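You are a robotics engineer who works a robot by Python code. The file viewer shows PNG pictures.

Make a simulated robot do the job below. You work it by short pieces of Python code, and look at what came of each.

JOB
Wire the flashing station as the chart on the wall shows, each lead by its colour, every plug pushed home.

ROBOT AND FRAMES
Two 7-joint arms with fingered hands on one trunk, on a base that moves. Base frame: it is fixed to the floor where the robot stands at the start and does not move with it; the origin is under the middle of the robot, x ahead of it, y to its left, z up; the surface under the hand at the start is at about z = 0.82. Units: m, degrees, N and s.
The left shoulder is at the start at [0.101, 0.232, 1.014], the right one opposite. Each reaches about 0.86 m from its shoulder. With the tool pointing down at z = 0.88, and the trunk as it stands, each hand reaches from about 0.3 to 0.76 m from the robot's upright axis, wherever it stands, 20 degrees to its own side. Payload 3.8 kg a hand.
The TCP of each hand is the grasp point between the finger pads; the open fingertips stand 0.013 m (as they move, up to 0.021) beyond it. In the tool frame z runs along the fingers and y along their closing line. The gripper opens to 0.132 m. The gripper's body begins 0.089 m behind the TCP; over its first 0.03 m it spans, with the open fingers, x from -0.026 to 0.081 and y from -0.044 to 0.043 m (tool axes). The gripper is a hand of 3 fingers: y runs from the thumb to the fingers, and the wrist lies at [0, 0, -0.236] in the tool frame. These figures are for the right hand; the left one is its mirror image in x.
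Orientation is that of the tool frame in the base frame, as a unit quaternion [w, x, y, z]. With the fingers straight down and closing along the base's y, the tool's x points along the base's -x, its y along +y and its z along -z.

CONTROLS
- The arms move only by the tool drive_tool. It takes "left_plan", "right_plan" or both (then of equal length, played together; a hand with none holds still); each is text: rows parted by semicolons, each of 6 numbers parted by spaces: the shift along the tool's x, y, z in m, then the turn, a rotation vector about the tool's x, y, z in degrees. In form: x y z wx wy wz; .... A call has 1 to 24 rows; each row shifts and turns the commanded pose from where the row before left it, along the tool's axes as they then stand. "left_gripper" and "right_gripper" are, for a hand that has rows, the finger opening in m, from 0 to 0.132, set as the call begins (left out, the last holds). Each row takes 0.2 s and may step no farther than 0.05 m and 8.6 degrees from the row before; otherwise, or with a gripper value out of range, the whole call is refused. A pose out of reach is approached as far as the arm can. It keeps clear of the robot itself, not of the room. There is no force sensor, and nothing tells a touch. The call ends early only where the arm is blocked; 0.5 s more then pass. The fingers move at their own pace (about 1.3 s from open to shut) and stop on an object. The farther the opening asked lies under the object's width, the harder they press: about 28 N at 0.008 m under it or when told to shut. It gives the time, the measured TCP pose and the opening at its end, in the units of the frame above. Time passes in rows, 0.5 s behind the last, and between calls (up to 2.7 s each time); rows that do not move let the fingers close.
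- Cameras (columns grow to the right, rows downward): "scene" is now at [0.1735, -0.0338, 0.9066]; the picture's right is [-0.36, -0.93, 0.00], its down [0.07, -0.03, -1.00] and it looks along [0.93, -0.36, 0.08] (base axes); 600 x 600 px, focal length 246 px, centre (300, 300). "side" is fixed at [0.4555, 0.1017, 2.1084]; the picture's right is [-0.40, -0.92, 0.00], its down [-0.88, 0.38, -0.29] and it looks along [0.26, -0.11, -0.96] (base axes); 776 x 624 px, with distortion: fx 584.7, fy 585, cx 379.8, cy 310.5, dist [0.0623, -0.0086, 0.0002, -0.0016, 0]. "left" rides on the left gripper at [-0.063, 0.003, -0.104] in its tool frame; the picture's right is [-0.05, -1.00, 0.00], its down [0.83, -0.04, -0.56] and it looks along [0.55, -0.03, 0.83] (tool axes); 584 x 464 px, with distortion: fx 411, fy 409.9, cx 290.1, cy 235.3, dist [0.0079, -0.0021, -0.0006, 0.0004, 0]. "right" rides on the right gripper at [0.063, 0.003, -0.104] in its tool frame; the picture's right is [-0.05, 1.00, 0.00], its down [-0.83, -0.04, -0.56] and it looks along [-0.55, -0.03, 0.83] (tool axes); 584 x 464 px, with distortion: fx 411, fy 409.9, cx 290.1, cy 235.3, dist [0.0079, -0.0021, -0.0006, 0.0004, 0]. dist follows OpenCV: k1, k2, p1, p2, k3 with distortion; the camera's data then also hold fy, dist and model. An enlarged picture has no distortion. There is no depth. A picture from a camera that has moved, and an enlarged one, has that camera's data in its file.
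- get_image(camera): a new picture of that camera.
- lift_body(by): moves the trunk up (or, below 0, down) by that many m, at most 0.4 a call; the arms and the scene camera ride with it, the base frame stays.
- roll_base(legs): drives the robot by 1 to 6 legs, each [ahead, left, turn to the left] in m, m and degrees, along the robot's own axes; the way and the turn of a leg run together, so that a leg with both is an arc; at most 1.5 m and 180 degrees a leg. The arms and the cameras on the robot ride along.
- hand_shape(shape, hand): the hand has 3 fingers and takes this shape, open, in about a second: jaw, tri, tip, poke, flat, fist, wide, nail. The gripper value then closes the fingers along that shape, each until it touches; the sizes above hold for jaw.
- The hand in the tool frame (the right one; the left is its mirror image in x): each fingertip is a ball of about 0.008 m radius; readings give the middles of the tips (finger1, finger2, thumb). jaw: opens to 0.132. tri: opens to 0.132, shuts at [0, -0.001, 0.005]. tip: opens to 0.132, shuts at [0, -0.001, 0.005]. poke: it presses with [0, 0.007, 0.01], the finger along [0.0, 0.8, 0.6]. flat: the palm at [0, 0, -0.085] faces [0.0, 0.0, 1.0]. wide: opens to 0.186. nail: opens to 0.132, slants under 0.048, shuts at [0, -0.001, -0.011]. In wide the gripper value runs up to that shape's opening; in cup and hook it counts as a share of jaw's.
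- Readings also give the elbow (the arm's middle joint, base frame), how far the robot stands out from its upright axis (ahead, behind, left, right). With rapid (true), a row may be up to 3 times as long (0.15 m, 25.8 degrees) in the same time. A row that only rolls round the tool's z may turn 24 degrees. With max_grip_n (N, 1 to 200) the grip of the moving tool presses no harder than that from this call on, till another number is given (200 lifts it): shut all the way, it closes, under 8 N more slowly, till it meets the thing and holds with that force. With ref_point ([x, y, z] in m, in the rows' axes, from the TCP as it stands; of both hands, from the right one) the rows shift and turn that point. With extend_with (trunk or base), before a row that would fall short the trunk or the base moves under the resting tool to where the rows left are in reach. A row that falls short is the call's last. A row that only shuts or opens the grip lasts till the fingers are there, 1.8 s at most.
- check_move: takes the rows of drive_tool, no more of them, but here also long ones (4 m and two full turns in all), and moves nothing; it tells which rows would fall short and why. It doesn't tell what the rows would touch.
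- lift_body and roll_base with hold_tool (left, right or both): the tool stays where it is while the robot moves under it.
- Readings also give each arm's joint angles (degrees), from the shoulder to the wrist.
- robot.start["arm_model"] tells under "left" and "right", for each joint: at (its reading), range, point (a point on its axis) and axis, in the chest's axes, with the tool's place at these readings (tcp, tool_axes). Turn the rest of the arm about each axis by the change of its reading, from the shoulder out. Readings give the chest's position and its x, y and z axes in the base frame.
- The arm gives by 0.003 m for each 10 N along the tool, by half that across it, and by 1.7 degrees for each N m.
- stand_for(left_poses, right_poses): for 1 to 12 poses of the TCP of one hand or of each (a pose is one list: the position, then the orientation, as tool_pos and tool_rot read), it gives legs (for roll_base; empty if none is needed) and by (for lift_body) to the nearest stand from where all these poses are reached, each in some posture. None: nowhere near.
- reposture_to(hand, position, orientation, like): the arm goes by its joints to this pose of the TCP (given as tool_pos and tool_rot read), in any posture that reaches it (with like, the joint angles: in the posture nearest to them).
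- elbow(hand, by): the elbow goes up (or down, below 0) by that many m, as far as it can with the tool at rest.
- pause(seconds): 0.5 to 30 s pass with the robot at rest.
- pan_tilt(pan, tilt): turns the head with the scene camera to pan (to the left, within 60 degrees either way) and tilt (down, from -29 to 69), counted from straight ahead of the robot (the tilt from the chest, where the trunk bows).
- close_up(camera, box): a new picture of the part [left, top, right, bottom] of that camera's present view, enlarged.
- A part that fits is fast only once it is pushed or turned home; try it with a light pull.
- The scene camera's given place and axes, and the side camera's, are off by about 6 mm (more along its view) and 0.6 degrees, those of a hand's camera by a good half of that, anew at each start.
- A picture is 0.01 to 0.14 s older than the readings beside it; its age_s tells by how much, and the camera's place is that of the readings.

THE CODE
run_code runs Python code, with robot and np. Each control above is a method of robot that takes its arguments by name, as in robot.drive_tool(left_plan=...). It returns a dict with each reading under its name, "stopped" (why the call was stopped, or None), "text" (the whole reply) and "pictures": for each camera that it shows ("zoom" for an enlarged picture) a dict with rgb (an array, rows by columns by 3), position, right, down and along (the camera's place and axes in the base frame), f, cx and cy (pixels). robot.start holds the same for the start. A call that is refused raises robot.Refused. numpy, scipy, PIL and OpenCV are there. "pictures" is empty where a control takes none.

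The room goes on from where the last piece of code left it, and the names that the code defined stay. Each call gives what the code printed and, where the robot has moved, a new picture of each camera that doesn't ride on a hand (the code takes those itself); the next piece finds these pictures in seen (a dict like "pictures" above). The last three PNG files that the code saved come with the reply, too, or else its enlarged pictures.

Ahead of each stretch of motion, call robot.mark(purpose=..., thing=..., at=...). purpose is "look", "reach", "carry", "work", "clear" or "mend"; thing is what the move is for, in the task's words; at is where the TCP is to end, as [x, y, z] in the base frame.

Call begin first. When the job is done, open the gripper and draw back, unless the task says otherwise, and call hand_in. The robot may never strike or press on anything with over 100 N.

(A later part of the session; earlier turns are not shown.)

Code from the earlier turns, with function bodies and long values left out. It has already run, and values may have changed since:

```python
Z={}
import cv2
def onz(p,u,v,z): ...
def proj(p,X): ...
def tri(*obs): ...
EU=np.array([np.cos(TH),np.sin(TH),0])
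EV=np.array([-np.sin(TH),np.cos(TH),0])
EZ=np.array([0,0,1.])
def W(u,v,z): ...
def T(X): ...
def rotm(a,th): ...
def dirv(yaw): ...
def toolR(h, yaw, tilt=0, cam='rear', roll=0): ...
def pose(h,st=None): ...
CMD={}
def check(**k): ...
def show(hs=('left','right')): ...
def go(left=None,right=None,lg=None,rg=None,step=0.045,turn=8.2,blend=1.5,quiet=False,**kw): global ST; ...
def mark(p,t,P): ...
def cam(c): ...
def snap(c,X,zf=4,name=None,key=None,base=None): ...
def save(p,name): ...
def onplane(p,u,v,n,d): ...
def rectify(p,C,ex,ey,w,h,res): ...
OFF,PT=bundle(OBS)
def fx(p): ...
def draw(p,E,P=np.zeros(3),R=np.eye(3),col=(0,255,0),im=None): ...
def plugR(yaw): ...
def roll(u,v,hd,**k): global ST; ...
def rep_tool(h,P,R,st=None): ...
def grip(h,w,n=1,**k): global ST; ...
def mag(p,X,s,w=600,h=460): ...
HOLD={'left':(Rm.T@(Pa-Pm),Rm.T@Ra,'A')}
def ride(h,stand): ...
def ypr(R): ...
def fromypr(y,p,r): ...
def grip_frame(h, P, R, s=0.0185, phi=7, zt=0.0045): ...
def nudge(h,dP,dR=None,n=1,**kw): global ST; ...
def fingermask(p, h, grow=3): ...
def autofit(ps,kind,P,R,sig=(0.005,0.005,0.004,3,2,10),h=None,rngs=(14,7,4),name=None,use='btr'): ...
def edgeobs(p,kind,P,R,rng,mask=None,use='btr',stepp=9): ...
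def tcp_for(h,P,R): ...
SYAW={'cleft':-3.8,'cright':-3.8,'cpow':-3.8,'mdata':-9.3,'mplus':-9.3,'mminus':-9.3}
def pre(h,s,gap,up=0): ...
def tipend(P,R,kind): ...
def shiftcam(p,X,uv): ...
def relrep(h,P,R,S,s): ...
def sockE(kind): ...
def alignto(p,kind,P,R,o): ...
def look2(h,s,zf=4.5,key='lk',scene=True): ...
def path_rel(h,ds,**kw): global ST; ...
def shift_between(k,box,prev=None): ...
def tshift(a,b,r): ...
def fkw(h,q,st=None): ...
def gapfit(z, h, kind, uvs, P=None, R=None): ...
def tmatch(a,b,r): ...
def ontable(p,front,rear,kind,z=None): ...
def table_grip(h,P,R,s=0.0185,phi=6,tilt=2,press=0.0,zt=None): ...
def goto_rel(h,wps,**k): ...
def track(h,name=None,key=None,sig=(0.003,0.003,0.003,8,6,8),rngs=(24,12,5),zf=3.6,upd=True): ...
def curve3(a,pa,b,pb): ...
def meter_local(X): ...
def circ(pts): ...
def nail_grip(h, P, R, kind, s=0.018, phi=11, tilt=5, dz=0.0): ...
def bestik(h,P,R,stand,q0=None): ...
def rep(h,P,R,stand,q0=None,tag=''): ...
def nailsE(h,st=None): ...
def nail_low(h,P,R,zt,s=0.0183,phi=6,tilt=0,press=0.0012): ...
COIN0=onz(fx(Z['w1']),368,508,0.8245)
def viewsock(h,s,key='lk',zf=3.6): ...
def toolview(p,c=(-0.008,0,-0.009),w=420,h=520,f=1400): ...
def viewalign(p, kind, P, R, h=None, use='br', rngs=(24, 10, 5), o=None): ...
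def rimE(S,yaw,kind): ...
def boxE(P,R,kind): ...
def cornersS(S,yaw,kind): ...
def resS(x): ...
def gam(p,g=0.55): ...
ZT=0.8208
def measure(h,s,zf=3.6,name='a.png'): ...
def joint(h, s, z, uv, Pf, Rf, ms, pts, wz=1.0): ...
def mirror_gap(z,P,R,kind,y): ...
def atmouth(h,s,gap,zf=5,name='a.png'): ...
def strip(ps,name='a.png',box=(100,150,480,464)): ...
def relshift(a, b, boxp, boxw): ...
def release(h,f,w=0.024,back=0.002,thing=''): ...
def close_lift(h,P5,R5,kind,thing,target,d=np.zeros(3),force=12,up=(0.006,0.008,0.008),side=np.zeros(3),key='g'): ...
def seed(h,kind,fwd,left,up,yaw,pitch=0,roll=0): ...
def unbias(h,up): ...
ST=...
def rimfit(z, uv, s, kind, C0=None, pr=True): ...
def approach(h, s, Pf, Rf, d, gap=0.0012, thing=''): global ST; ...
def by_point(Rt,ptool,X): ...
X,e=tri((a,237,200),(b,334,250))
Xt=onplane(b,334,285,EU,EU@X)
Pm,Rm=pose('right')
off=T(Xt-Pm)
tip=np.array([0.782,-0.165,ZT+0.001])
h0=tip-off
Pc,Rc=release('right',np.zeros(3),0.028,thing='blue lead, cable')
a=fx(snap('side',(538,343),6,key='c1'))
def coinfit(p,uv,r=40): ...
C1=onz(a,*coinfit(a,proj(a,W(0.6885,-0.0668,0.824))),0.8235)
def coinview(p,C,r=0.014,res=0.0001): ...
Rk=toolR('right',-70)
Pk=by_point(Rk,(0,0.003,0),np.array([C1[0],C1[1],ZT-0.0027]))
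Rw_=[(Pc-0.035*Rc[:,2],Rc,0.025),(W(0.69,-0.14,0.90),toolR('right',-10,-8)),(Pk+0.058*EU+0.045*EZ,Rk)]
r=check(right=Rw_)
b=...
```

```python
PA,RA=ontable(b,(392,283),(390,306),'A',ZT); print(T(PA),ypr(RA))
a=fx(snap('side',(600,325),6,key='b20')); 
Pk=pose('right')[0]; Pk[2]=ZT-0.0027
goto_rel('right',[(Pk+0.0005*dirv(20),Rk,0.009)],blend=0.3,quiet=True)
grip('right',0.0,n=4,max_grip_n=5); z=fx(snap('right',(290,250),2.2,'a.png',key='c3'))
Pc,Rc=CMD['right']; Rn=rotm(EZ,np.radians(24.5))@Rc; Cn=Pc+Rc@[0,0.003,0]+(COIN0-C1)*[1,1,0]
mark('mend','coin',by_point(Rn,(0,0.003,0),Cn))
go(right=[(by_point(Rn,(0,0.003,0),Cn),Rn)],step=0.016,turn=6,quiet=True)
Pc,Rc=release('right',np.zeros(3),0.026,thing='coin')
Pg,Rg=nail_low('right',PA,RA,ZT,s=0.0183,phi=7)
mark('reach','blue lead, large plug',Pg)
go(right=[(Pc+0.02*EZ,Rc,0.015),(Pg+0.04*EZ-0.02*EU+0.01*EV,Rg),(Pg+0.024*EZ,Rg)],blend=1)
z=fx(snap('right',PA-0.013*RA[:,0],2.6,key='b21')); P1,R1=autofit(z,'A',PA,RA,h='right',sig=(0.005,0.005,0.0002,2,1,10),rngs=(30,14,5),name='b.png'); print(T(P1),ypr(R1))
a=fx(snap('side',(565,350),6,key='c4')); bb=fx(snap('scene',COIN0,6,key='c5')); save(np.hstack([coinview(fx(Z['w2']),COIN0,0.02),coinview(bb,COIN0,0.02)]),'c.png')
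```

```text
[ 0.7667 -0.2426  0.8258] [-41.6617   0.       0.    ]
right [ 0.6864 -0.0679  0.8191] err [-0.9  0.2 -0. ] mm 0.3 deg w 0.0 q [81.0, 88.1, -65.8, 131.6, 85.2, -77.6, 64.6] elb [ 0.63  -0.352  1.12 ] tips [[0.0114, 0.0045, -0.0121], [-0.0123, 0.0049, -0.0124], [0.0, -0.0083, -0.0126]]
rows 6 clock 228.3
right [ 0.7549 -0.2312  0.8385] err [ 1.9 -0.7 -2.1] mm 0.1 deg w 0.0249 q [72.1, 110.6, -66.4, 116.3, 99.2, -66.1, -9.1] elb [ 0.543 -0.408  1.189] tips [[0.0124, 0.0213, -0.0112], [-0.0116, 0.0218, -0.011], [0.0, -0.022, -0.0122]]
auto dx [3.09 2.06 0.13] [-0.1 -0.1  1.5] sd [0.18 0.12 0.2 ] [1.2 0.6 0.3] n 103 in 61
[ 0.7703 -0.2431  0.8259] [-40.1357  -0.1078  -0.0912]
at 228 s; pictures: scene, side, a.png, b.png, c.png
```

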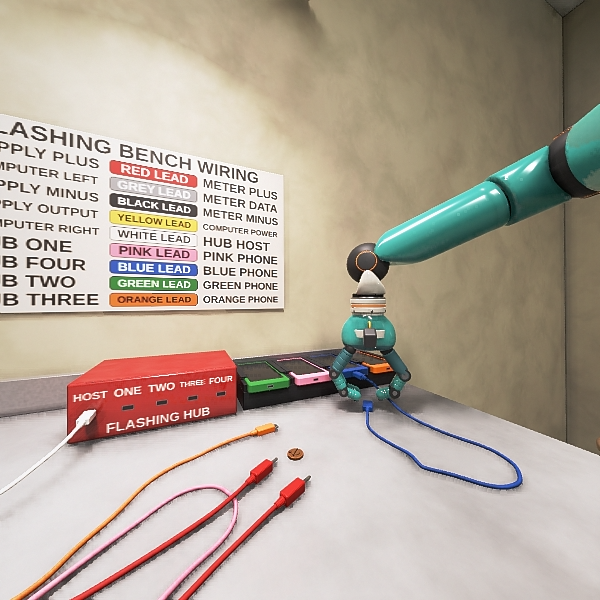

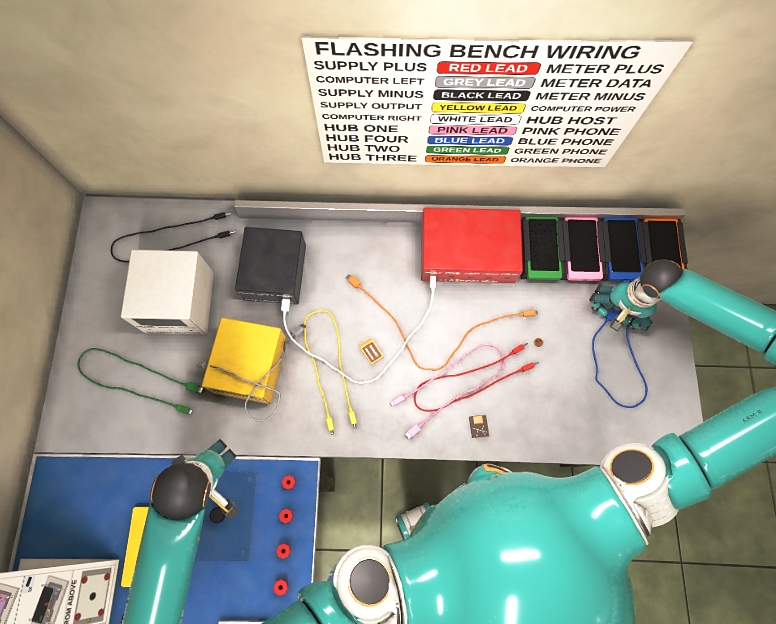

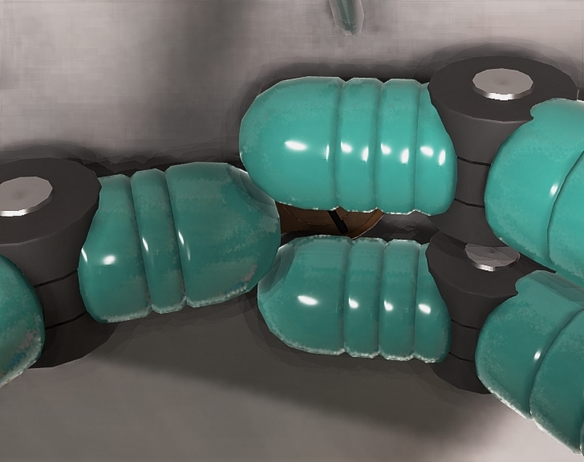

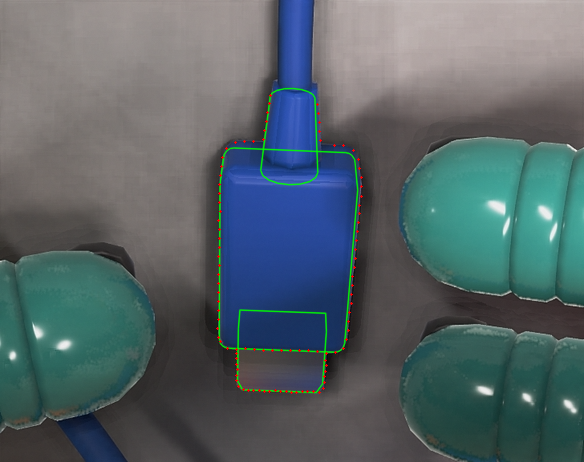

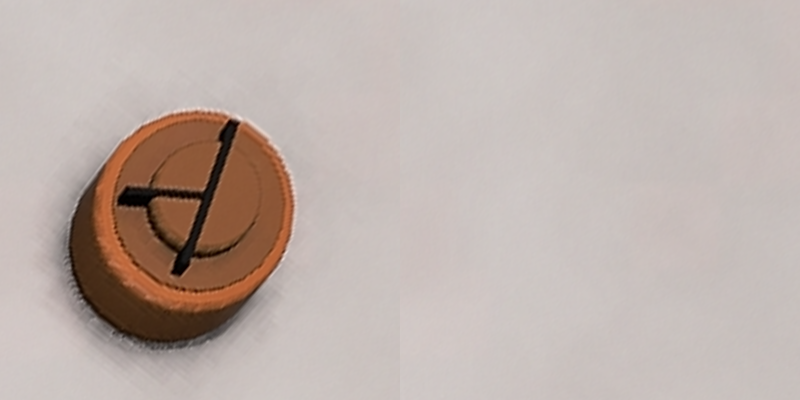

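```python
PA,RA=P1,R1
a=fx(snap('side',(538,343),6,key='c1')); C1=onz(a,*coinfit(a,proj(a,C1)),0.8235); print('coin',T(C1)); save(np.hstack([coinview(fx(Z['w1']),COIN0),coinview(a,C1)]),'b.png')
Pk=by_point(Rk,(0,0.0025,0),np.array([C1[0],C1[1],ZT-0.006]))
mark('mend','coin',Pk)
Pc,Rc=CMD['right']
go(right=[(Pc+0.012*EZ-0.02*EU+0.03*EV,toolR('right',-42)),(Pk+0.03*EZ-0.01*EV,Rk),(Pk+0.012*EZ,Rk,0.015),(Pk,Rk,0.005)],rg=0.018,blend=0.7)
z=fx(snap('right',(290,250),2.2,'a.png',key='c3')); zs=fx(snap('scene',C1+0.006*EZ,6,key='c6')); save(mag(zs,C1+0.006*EZ,2,700,500),'c.png')
```

```text
coin [ 0.6908 -0.0683  0.8235]
rows 9 clock 230.6
right [ 0.6886 -0.0668  0.8173] err [0.2 2.4 2.5] mm 0.3 deg w 0.0195 q [80.1, 87.5, -65.4, 131.2, 84.5, -77.9, 64.8] elb [ 0.633 -0.352  1.116] tips [[0.0126, 0.0172, -0.0107], [-0.0113, 0.0148, -0.0126], [0.0003, -0.0191, -0.0118]]
at 231 s; pictures: scene, side, b.png, a.png, c.png
```

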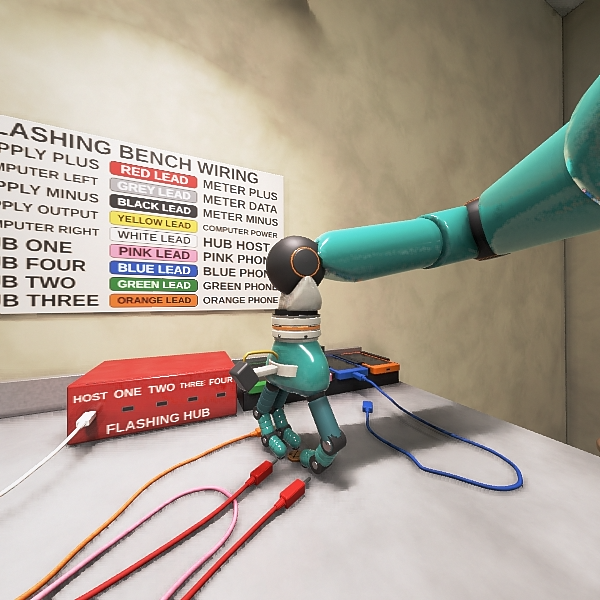

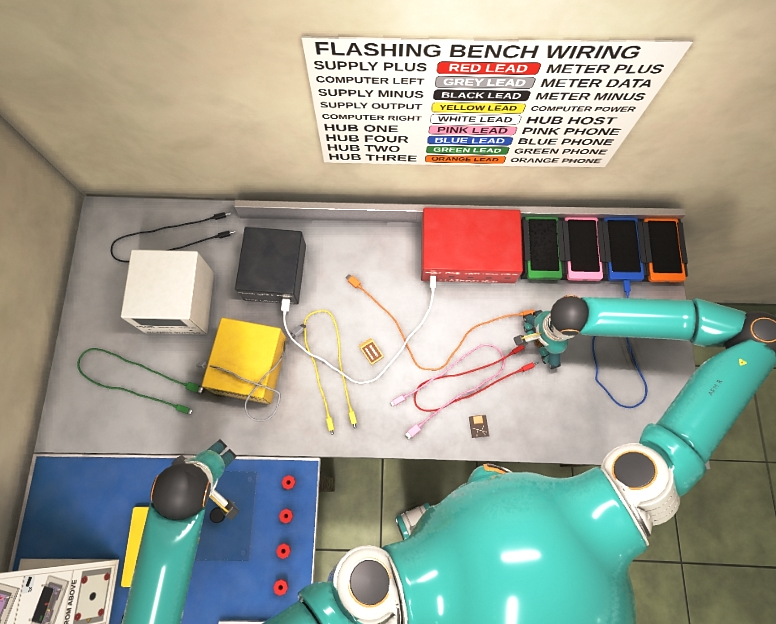

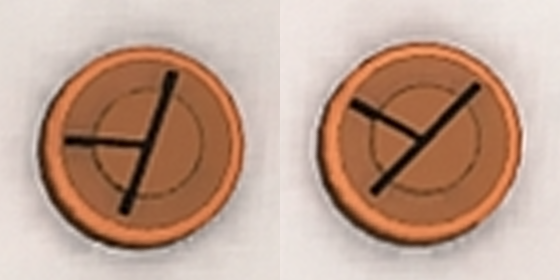

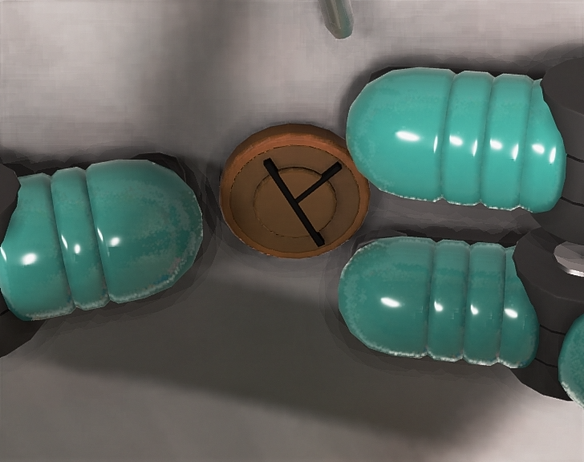

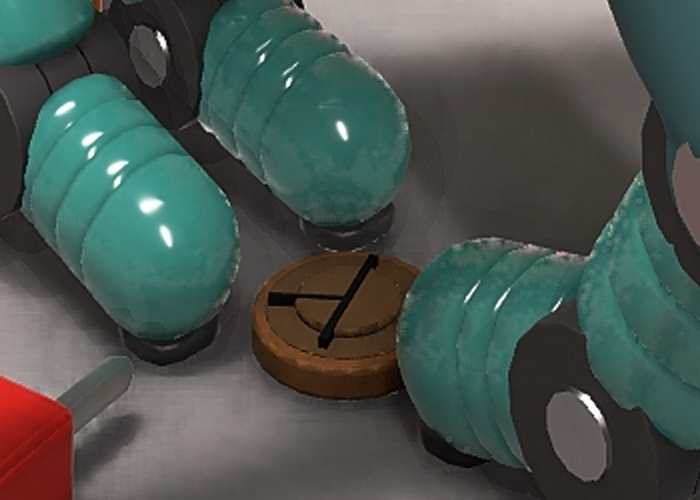

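```python
nudge('right',0.0012*EZ,n=4,right_gripper=0.0085,max_grip_n=3); show(('right',))
z=fx(snap('right',(290,250),2.2,'a.png',key='c3')); zs=fx(snap('scene',C1+0.006*EZ,6,key='c6')); save(mag(zs,C1+0.006*EZ,2,700,500),'c.png')
```

```text
right [ 0.687  -0.0674  0.8172] err [-1.4  1.7  1.2] mm 0.3 deg w 0.0123 q [80.1, 87.6, -65.3, 131.3, 84.6, -77.9, 64.8] elb [ 0.633 -0.352  1.116] tips [[0.0114, 0.0135, -0.0113], [-0.0123, 0.0118, -0.0129], [-0.0011, -0.0139, -0.0133]]
at 232 s; pictures: scene, side, a.png, c.png
```

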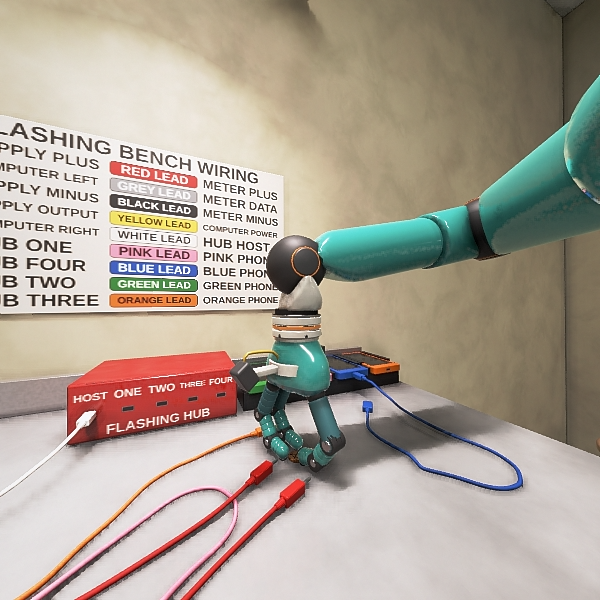

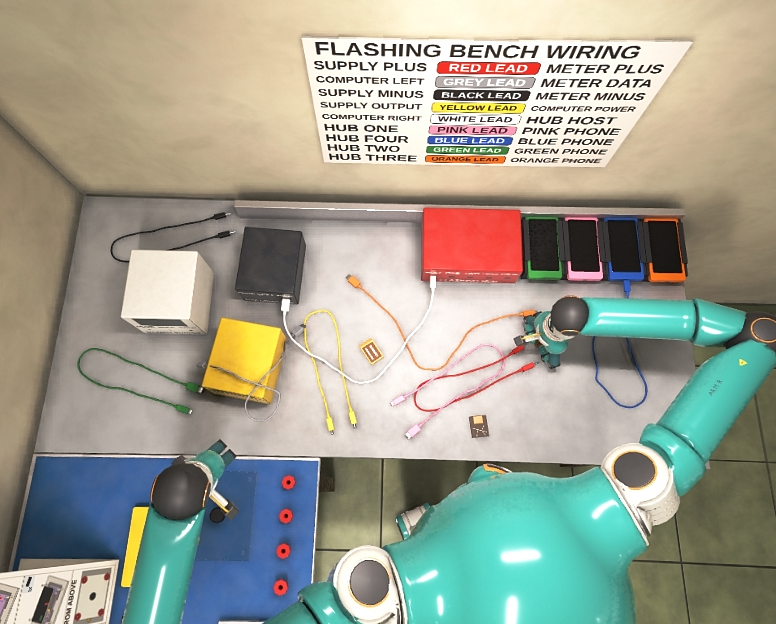

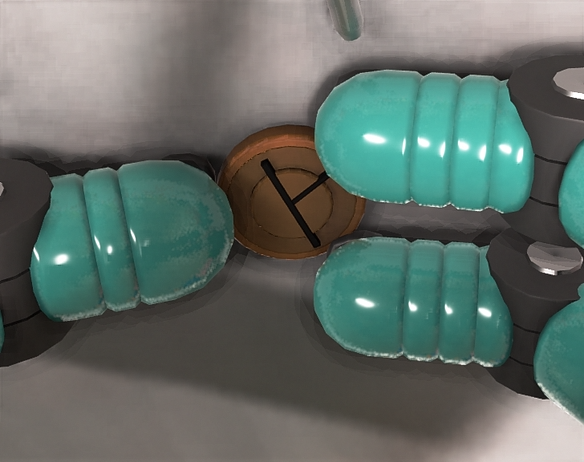

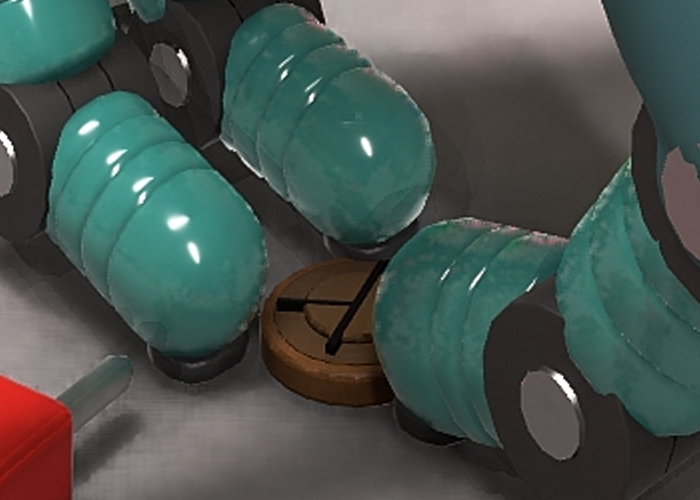

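```python
Pc,Rc=CMD['right']; Rn=rotm(EZ,np.radians(24.5))@Rc; Cn=Pc+Rc@[0,0.0025,0]+(COIN0-C1)*[1,1,0]+0.0006*EZ
go(right=[(by_point(Rn,(0,0.0025,0),Cn),Rn)],step=0.014,turn=6)
z=fx(snap('right',(290,250),2.2,'a.png',key='c3')); save(np.hstack([coinview(fx(Z['w1']),COIN0,0.02),coinview(z,COIN0,0.02)]),'b.png')
```

```text
rows 7 clock 233.7
right [ 0.6661 -0.1288  0.8183] err [-0.9  1.2  1.7] mm 0.2 deg w 0.0094 q [74.3, 101.6, -65.6, 137.2, 85.9, -69.8, 33.5] elb [ 0.58  -0.394  1.159] tips [[0.0121, 0.012, -0.0104], [-0.0121, 0.0114, -0.0129], [-0.0001, -0.0126, -0.0117]]
at 234 s; pictures: scene, side, a.png, b.png
```

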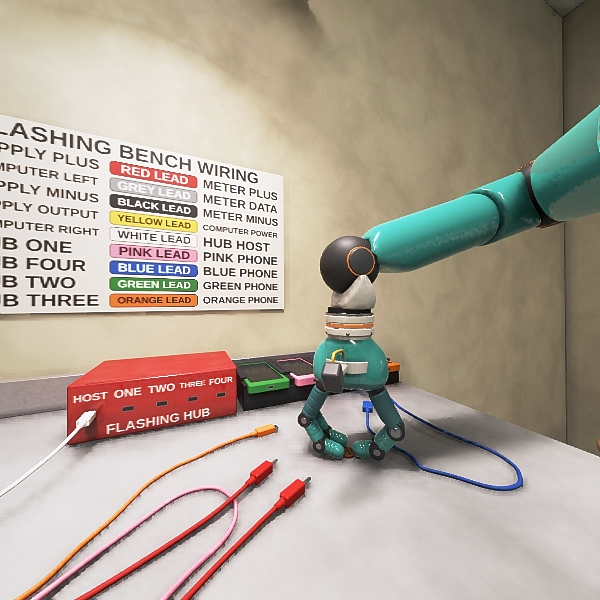

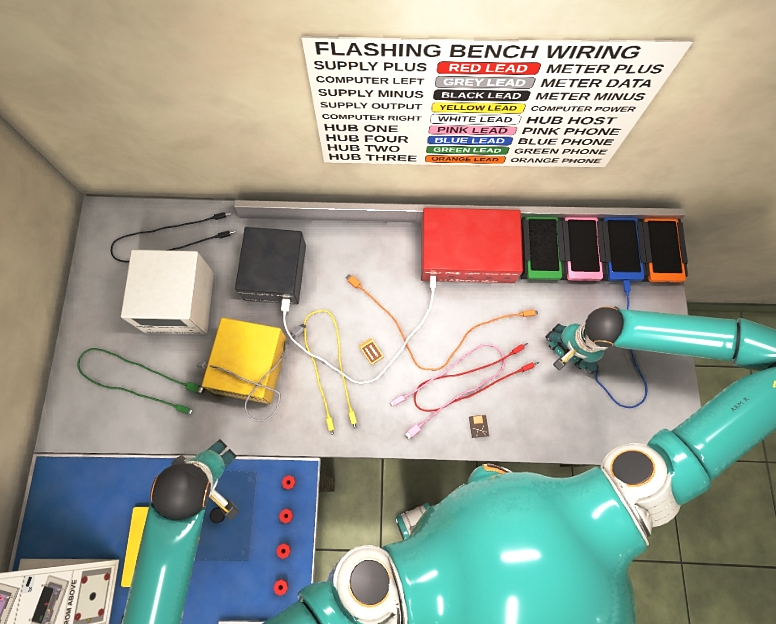

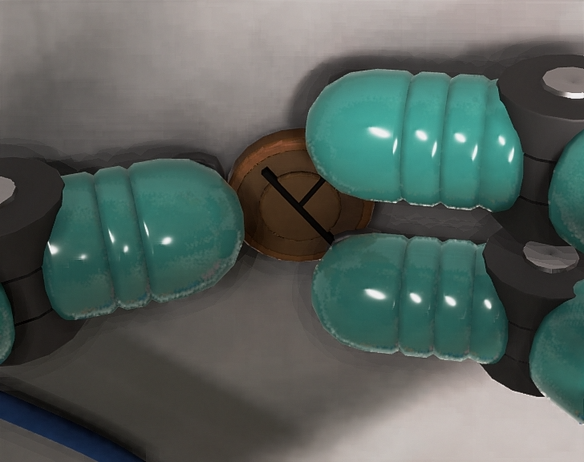

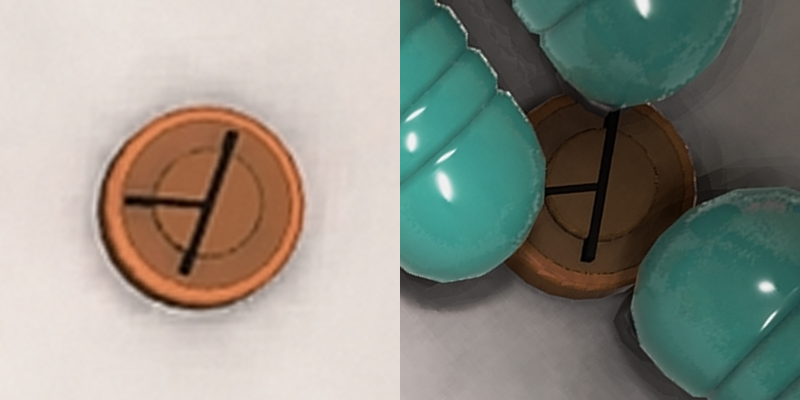

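```python
Pc,Rc=release('right',np.zeros(3),0.025,thing='coin')
def hover_fit(h,P,R,kind,name='b.png',sig=(0.005,0.005,0.0002,2,1,6),zf=2.6):
    z=fx(snap(h,P-0.013*R[:,0],zf,key='hv')); P1,R1=autofit(z,kind,P,R,h=h,sig=sig,rngs=(30,14,7,4),name=name); print(T(P1).round(4),ypr(R1).round(1)); return P1,R1
def descend(h,P1,R1,kind,s=0.0185,phi=7,press=0.002,name='a.png',fn=None):
    Pg,Rg=(fn or nail_low)(h,P1,R1,ZT,s=s,phi=phi,press=press)
    goto_rel(h,[(Pg+0.008*EZ,Rg,0.014),(Pg,Rg,0.004)],blend=0.4)
    z=fx(snap(h,(290,265),2.5,key='dn')); P5,R5=autofit(z,kind,P1,R1,h=h,sig=(0.004,0.004,0.002,2,1,5),rngs=(24,12,7,4),name=name); rep_tool(h,P5,R5); return P5,R5
Pg,Rg=nail_low('right',PA,RA,ZT,s=0.0183,phi=7)
mark('reach','blue lead, large plug',Pg)
go(right=[(Pc+0.02*EZ,Rc,0.015),(Pg+0.035*EZ-0.015*EU+0.015*EV,Rg),(Pg+0.022*EZ,Rg)],blend=1)
P1,R1=hover_fit('right',PA,RA,'A')
P5,R5=descend('right',P1,R1,'A')
zs=fx(snap('scene',P1+0.005*EZ,6,'c.png'))
```

```text
rows 6 clock 236.8
right [ 0.7541 -0.2345  0.8386] err [-2.2 -3.2 -0. ] mm 0.5 deg w 0.0257 q [71.2, 110.2, -65.7, 115.6, 99.4, -66.6, -11.3] elb [ 0.546 -0.408  1.19 ] tips [[0.0118, 0.0204, -0.0105], [-0.0123, 0.0206, -0.0116], [0.0001, -0.0221, -0.0123]]
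auto dx [-0.3  -1.41  0.1 ] [ 0.1  0.1 -0. ] sd [0.17 0.12 0.2 ] [1.2 0.6 0.3] n 105 in 67
[ 0.7692 -0.244   0.826 ] [-40.2   0.    0. ]
rows 4 clock 237.8
right [ 0.7557 -0.2296  0.8173] err [-1.6 -0.7  1.5] mm 0.2 deg w 0.0258 q [69.5, 108.2, -66.6, 115.5, 96.5, -63.7, -8.9] elb [ 0.551 -0.41   1.18 ] tips [[0.0118, 0.0204, -0.0105], [-0.0123, 0.0206, -0.0116], [0.0001, -0.0221, -0.0123]]
auto dx [-2.36  0.24  2.19] [-0.3 -0.1 -0.5] sd [0.29 0.08 0.33] [0.9 0.5 0.2] n 112 in 106
in hand: front face fwd/left/up mm [16.96 -3.99 10.87] yaw/pitch(down+)/roll [-7.   0.1 -0.6]
at 238 s; pictures: scene, side, b.png, a.png, c.png
```

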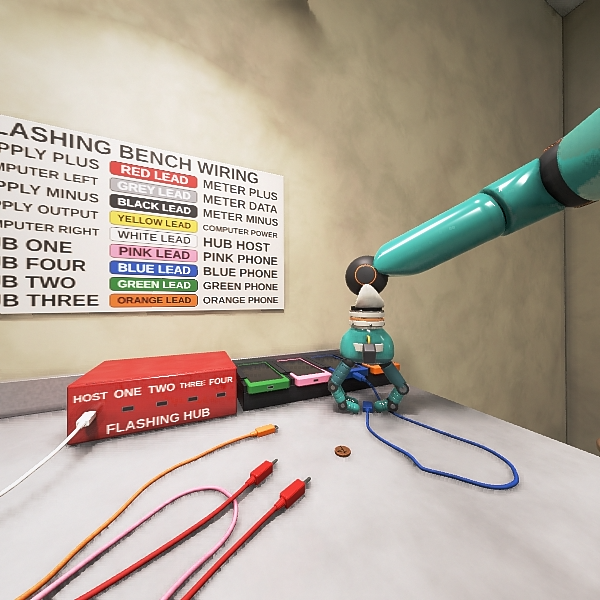

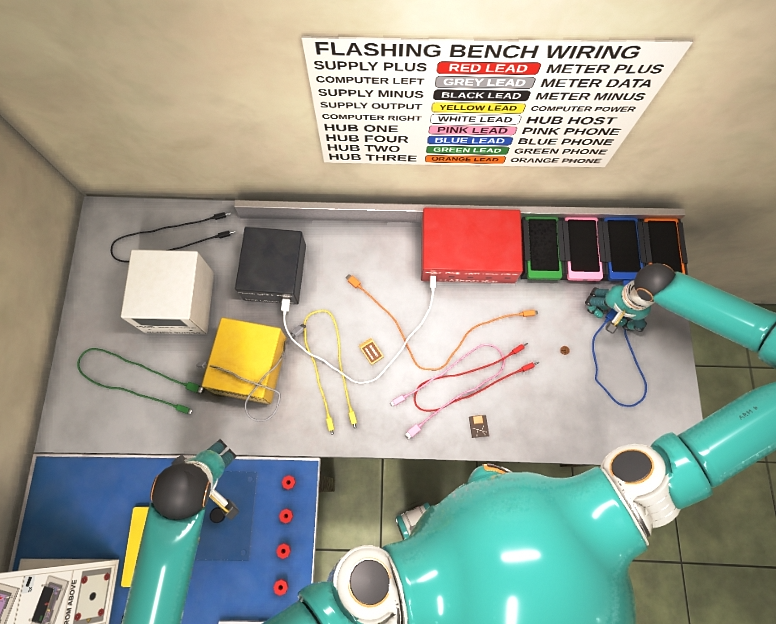

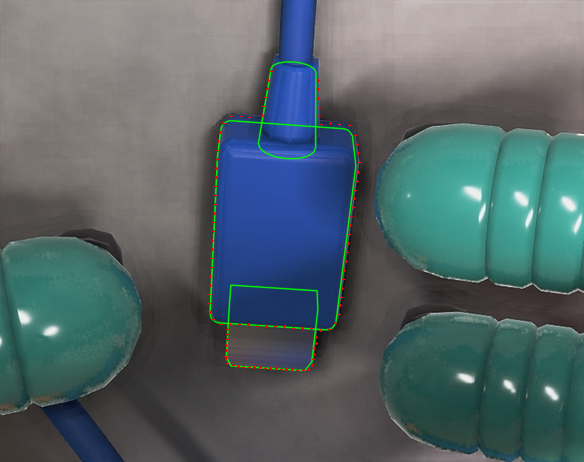

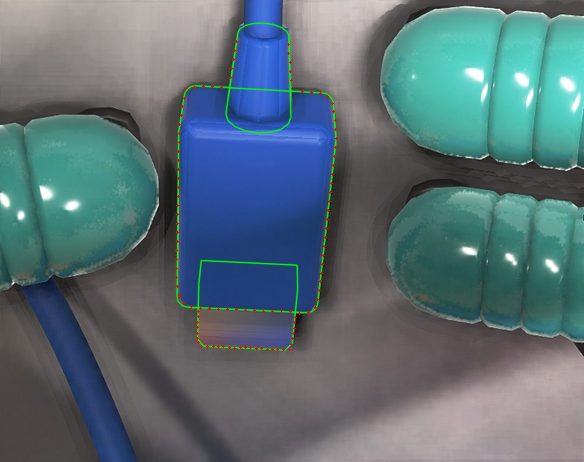

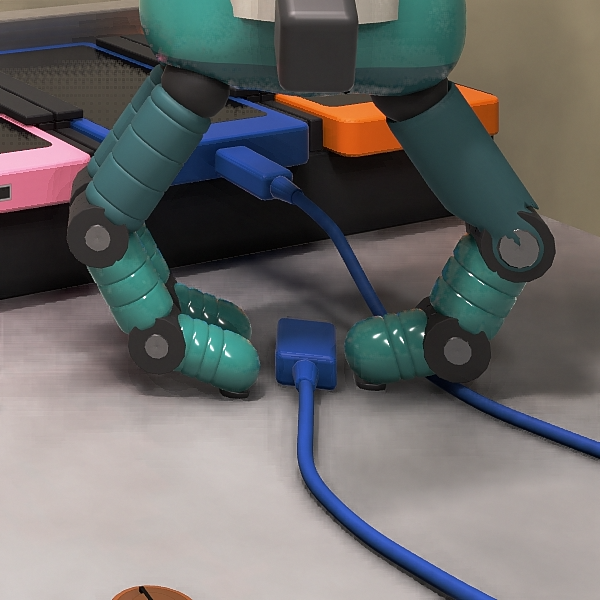

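```python
z=close_lift('right',P5,R5,'A','blue lead, large plug',PT['four'],d=-0.0017*R5[:,1],side=0.008*EV-0.004*EU,key='b22')
```

```text
right [ 0.7493 -0.2214  0.8387] err [-2.9  0.8  0.9] mm 0.1 deg w 0.0101 q [70.9, 109.9, -64.6, 117.9, 98.1, -66.4, -7.7] elb [ 0.543 -0.412  1.189] tips [[0.0122, 0.0109, -0.0112], [-0.0123, 0.0114, -0.0109], [0.0001, -0.016, -0.0114]]
auto dx [ 0.55 -1.24  0.15] [ 0.6  0.6 -3.2] sd [0.43 0.08 0.48] [1.1 0.6 0.2] n 79 in 70
in hand: front face fwd/left/up mm [17.57 -3.6  11.02] yaw/pitch(down+)/roll [-10.2   0.7  -0.1]
at 240 s; pictures: scene, side, a.png
```

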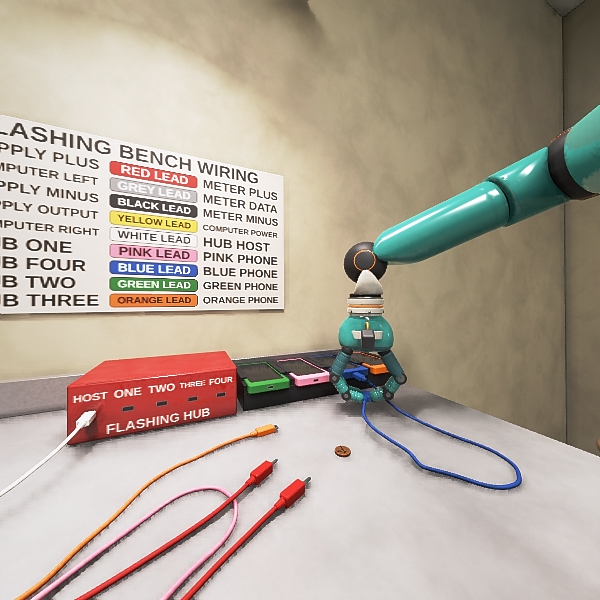

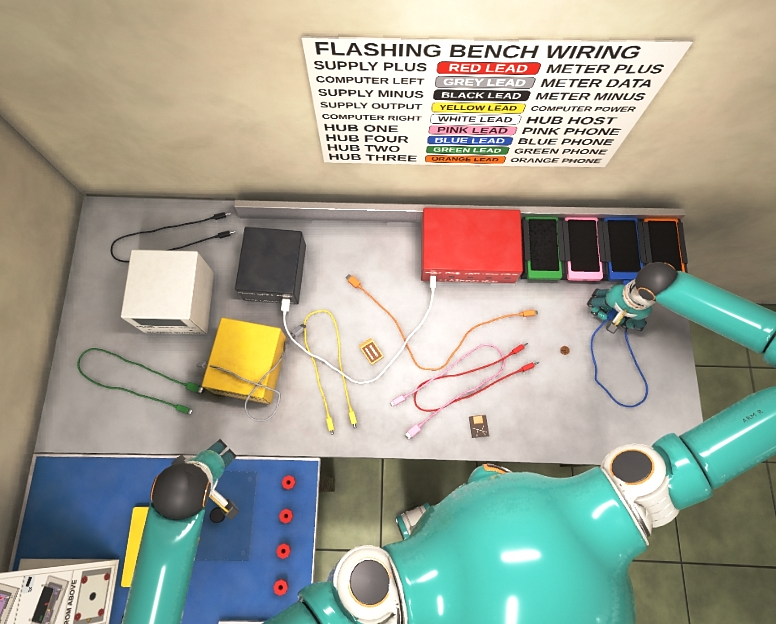

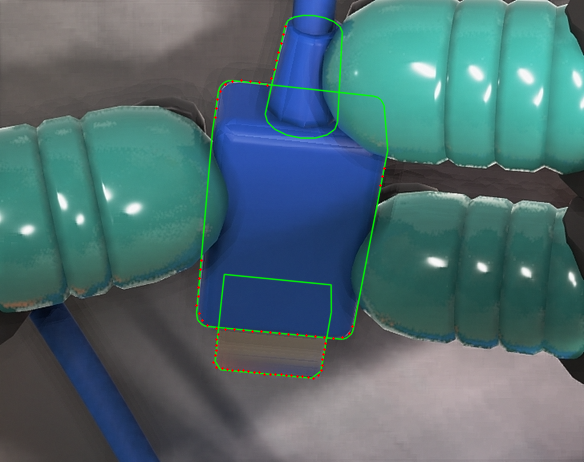

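```python
unbias('right',8.7)
Pp,Rp=pre('right','four',0.007)
Rw_=[(W(0.725,-0.20,0.90),toolR('right',-20)),(W(0.655,-0.14,0.985),toolR('right',5)),(W(0.645,-0.02,0.97),toolR('right',20)),(W(0.72,0.012,0.895),Rp),(Pp-0.025*EU+0.008*EZ,Rp),(Pp-0.008*EU,Rp,0.02),(Pp,Rp,0.01)]
r=check(right=Rw_)
RK={'C':1.052,'A':1.045,'B':1.08,'D':1.07}
def rimest(h,s,z,uv,Pf,Rf):
    k=HOLD[h][2]; Sr=rimfit(z,uv,s,k,C0=tipend(Pf,Rf,k)+0.005*Rf[:,0],pr=False); c=np.array(z['position']); S=c+(Sr-c)*RK[k]; print('by size:',T(S).round(4),end=' '); return S,relrep(h,Pf,Rf,S,s)
if 'every row is in reach' in r['text']:
    go(right=Rw_,step=0.035,blend=1.5)
    z,zs,Pf,Rf,uv,X,im=measure('right','four'); S,d=rimest('right','four',z,uv,Pf,Rf); m=mag(zs,Pf-0.004*Rf[:,0],2.2,760,520); save(m,'c.png')
```

```text
hold [-19.6  -3.8  -8.7]
N 15 every row is in reach
right fingertips at the last pose, as now bent (base frame): [[0.713, -0.314, 0.864], [0.737, -0.319, 0.863], [0.718, -0.343, 0.864]]
rows 18 clock 243.8
right [0.7939 0.0051 0.8518] err [ 0.3 -0.1 -0.3] mm 0.2 deg w 0.01 q [89.5, 70.9, -62.4, 104.8, 87.7, -88.5, -25.8] elb [ 0.684 -0.275  1.096] tips [[0.0122, 0.0109, -0.0112], [-0.0123, 0.0114, -0.0109], [0.0001, -0.016, -0.0114]]
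auto dx [0.54 0.28 0.02] [-0.9  0.2  0.4] sd [0.21 0.12 0.19] [1.  1.  0.4] n 40 in 35
in hand: front face fwd/left/up mm [20.16 -3.59  8.72] yaw/pitch(down+)/roll [-9.9  0.9 -0.9]
socket px [269.6 367.6] [0.8304 0.0046 0.8615] score 1.62
socket from tip: ahead/left/up mm [ 6.16 -0.66  0.75] plug yaw/pitch/roll [ 0.6  0.1 -1. ]
by size: [0.8312 0.0047 0.8608] socket from tip: ahead/left/up mm [ 6.91 -0.61  0.  ] plug yaw/pitch/roll [ 0.6  0.1 -1. ]
at 244 s; pictures: scene, side, a.png, c.png
```

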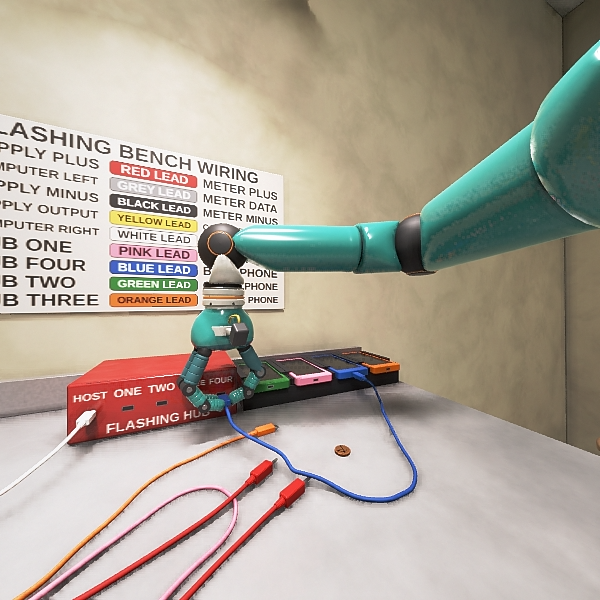

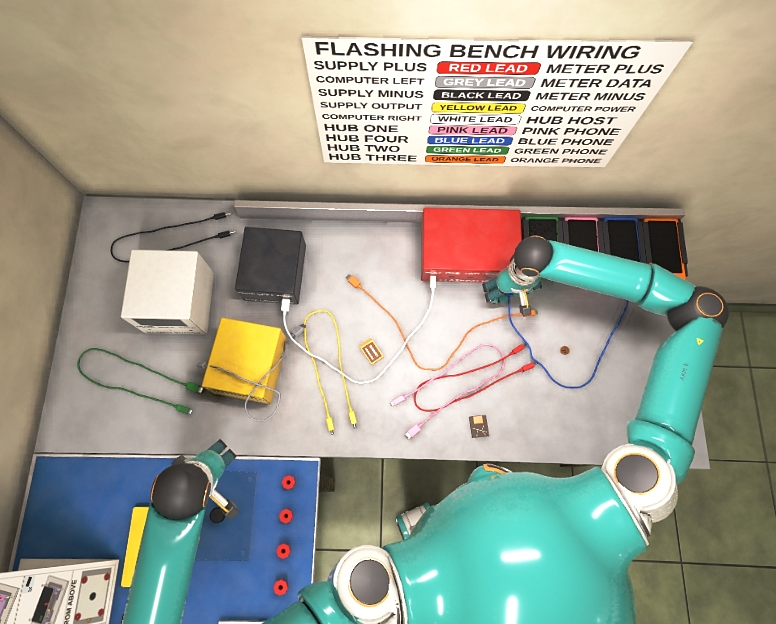

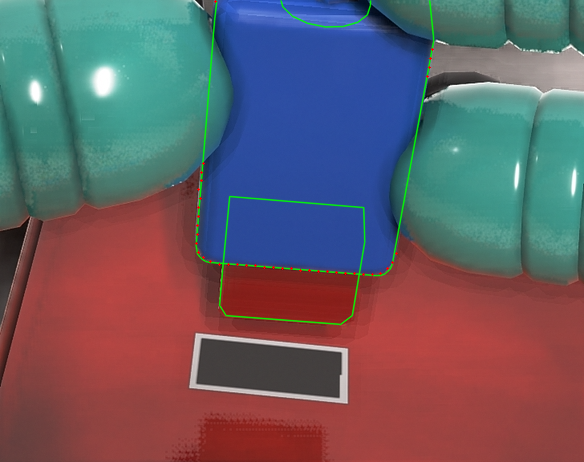

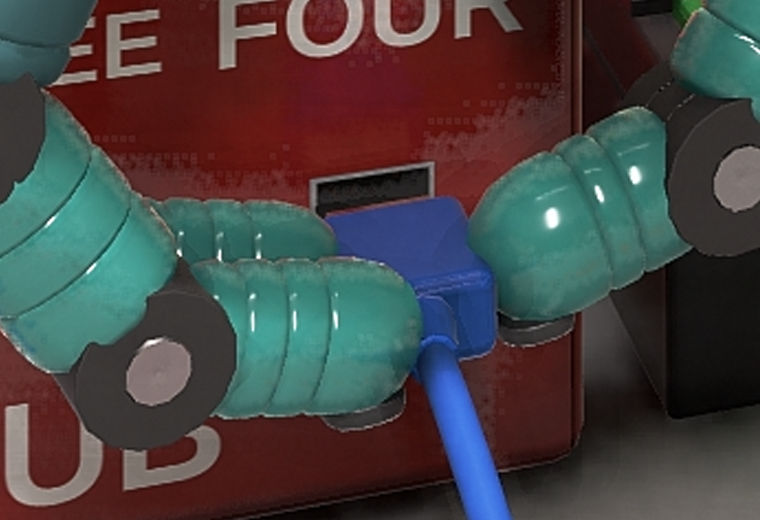

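```python
print('mirror',mirror_gap(z,Pf,Rf,'A',422))
def mouth(h,s,gap=0.0012,name='b.png'):
    za,zs,P,R,d=atmouth(h,s,gap,name=name); k=HOLD[h][2]; Rs=plugR(SYAW.get(s,0))
    S,d2=rimest(h,s,za,proj(za,tipend(P,R,k)+Rs@d),P,R); return za,zs,P,R,d,d2
def push(h,s,d,depth,name='a.png'):
    Rs=plugR(SYAW.get(s,0)); f,l=Rs[:,0],Rs[:,1]; g=max(d[0],0); first=min(g*0.6,0.001); rest=g-first+depth; n=int(np.ceil(rest/0.0032))
    path_rel(h,[first*f+d[1]*l+d[2]*EZ]+[rest/n*f]*n); show((h,))
    z,zs=viewsock(h,s,zf=4); save(gam(z,0.8),name); return z
S=approach('right','four',Pf,Rf,[0.0068,-0.0006,0.0],gap=0.0015,thing='blue lead, large plug into HUB FOUR')
za,zs,P,R,d,d2=mouth('right','four',0.0015)
if abs(d2[1])<0.002 and abs(d2[2])<0.002 and abs(d2[0]-0.0015)<0.0022:
    z0=push('right','four',(d+d2)/2,0.0155)
```

```text
mirror 0.006570973526178844
right [0.797  0.0053 0.8517] err [-1.9  0.3 -0.3] mm 0.5 deg w 0.01 q [89.1, 71.3, -61.9, 104.2, 87.9, -87.4, -26.3] elb [ 0.683 -0.279  1.094] tips [[0.0122, 0.0109, -0.0112], [-0.0123, 0.0114, -0.0109], [0.0001, -0.016, -0.0114]]
shift [-2.7  0.1] n 53 in 38
score 1.33
socket from tip: ahead/left/up mm [ 1.5  -0.55  1.45] plug yaw/pitch/roll [0.1 0.1 0.4]
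by size: [0.83   0.0046 0.8608] socket from tip: ahead/left/up mm [ 2.65 -0.5   0.07] plug yaw/pitch/roll [0.1 0.1 0.4]
right [0.8102 0.0055 0.8512] err [-6.3  1.1 -1.6] mm 0.6 deg w 0.0094 q [89.4, 70.2, -61.9, 100.5, 88.0, -87.8, -29.1] elb [ 0.683 -0.274  1.095] tips [[0.0122, 0.0109, -0.0112], [-0.0123, 0.0114, -0.0109], [0.0001, -0.016, -0.0114]]
at 246 s; pictures: scene, side, b.png, a.png
```

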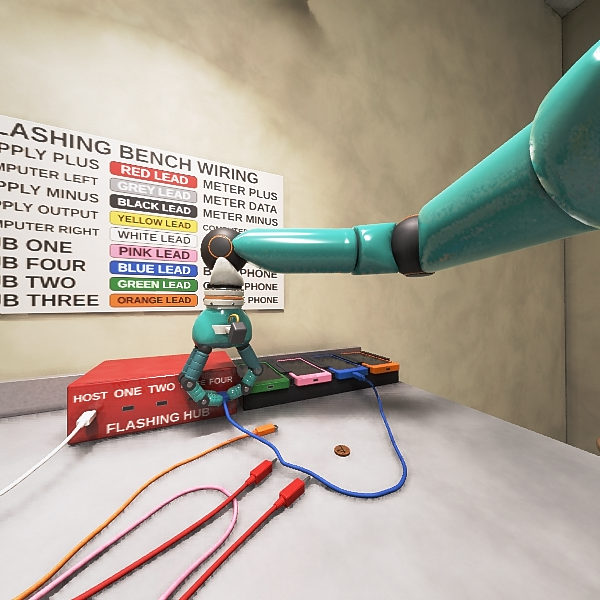

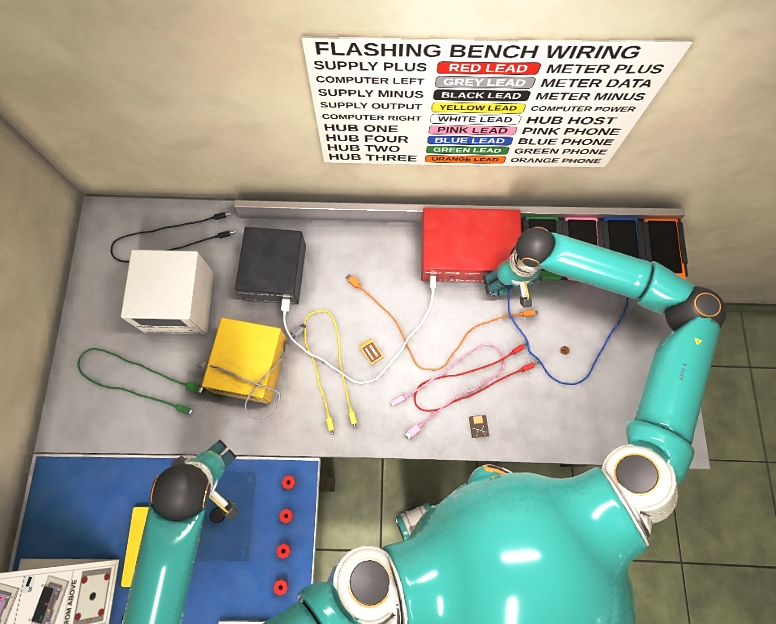

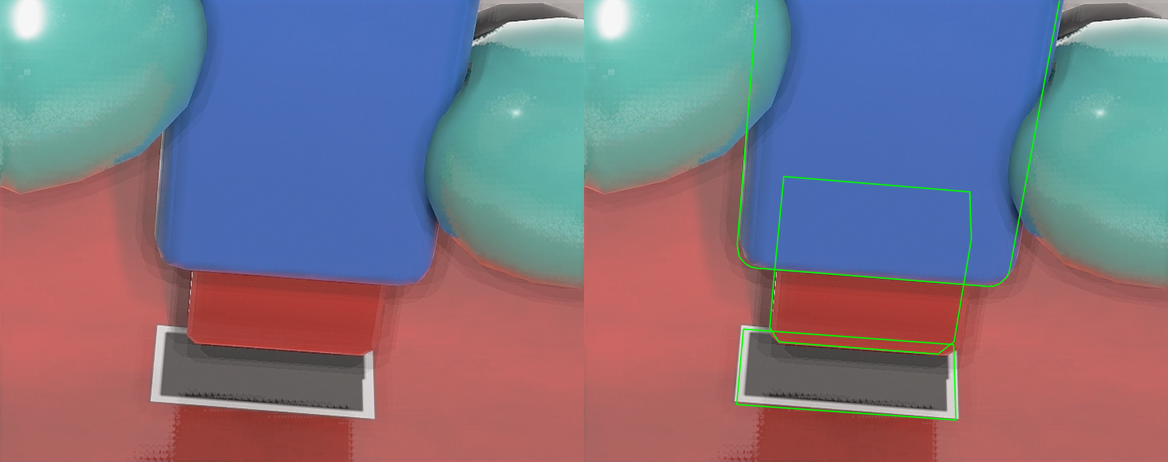

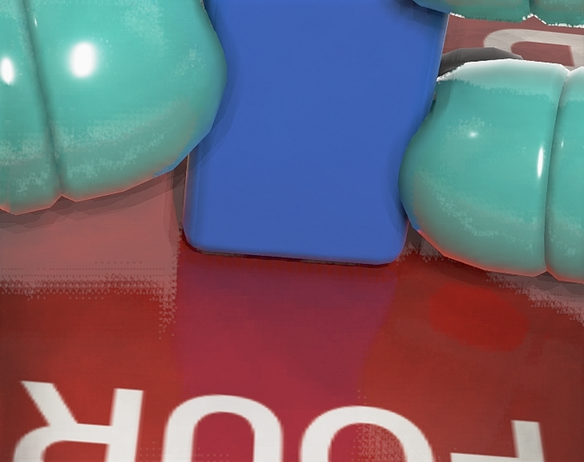

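```python
def seat(h,s,z0,more=0.002,back=0.0095,bp=(190,225,380,268),bw=(60,385,520,425),name='a.png'):
    f=plugR(SYAW.get(s,0))[:,0]
    path_rel(h,[more*f]); show((h,)); z1,_=viewsock(h,s,zf=4)
    path_rel(h,[-back/2*f]*2); show((h,)); z2,_=viewsock(h,s,zf=4)
    strip([z0,z1,z2],name)
    for zz in (z1,z2):
        r=relshift(z0,zz,bp,bw); print('plug dy',r[0][1],'wall dy',r[1][1],r[0][2],r[1][2])
seat('right','four',z0)
a=fx(snap('side',(520,315),6,'b.png','o1')); b=fx(snap('scene',(262,430),6,'c.png','o2'))
```

```text
right [0.8106 0.0042 0.8525] err [-7.9 -0.3 -0.3] mm 0.7 deg w 0.0094 q [89.4, 70.1, -62.0, 100.1, 88.0, -87.9, -29.4] elb [ 0.685 -0.271  1.095] tips [[0.0126, 0.011, -0.0107], [-0.0123, 0.0114, -0.0109], [0.0001, -0.016, -0.0114]]
right [0.8105 0.0047 0.8514] err [ 1.5  0.2 -1.4] mm 0.4 deg w 0.0093 q [89.3, 70.6, -61.7, 101.5, 87.7, -87.8, -28.2] elb [ 0.686 -0.271  1.094] tips [[0.012, 0.0106, -0.0118], [-0.0122, 0.0124, -0.0098], [0.0001, -0.016, -0.0114]]
plug dy 0 wall dy 0 1.0 1.0
plug dy 5 wall dy 5 1.0 0.98
at 247 s; pictures: scene, side, a.png, b.png, c.png
```

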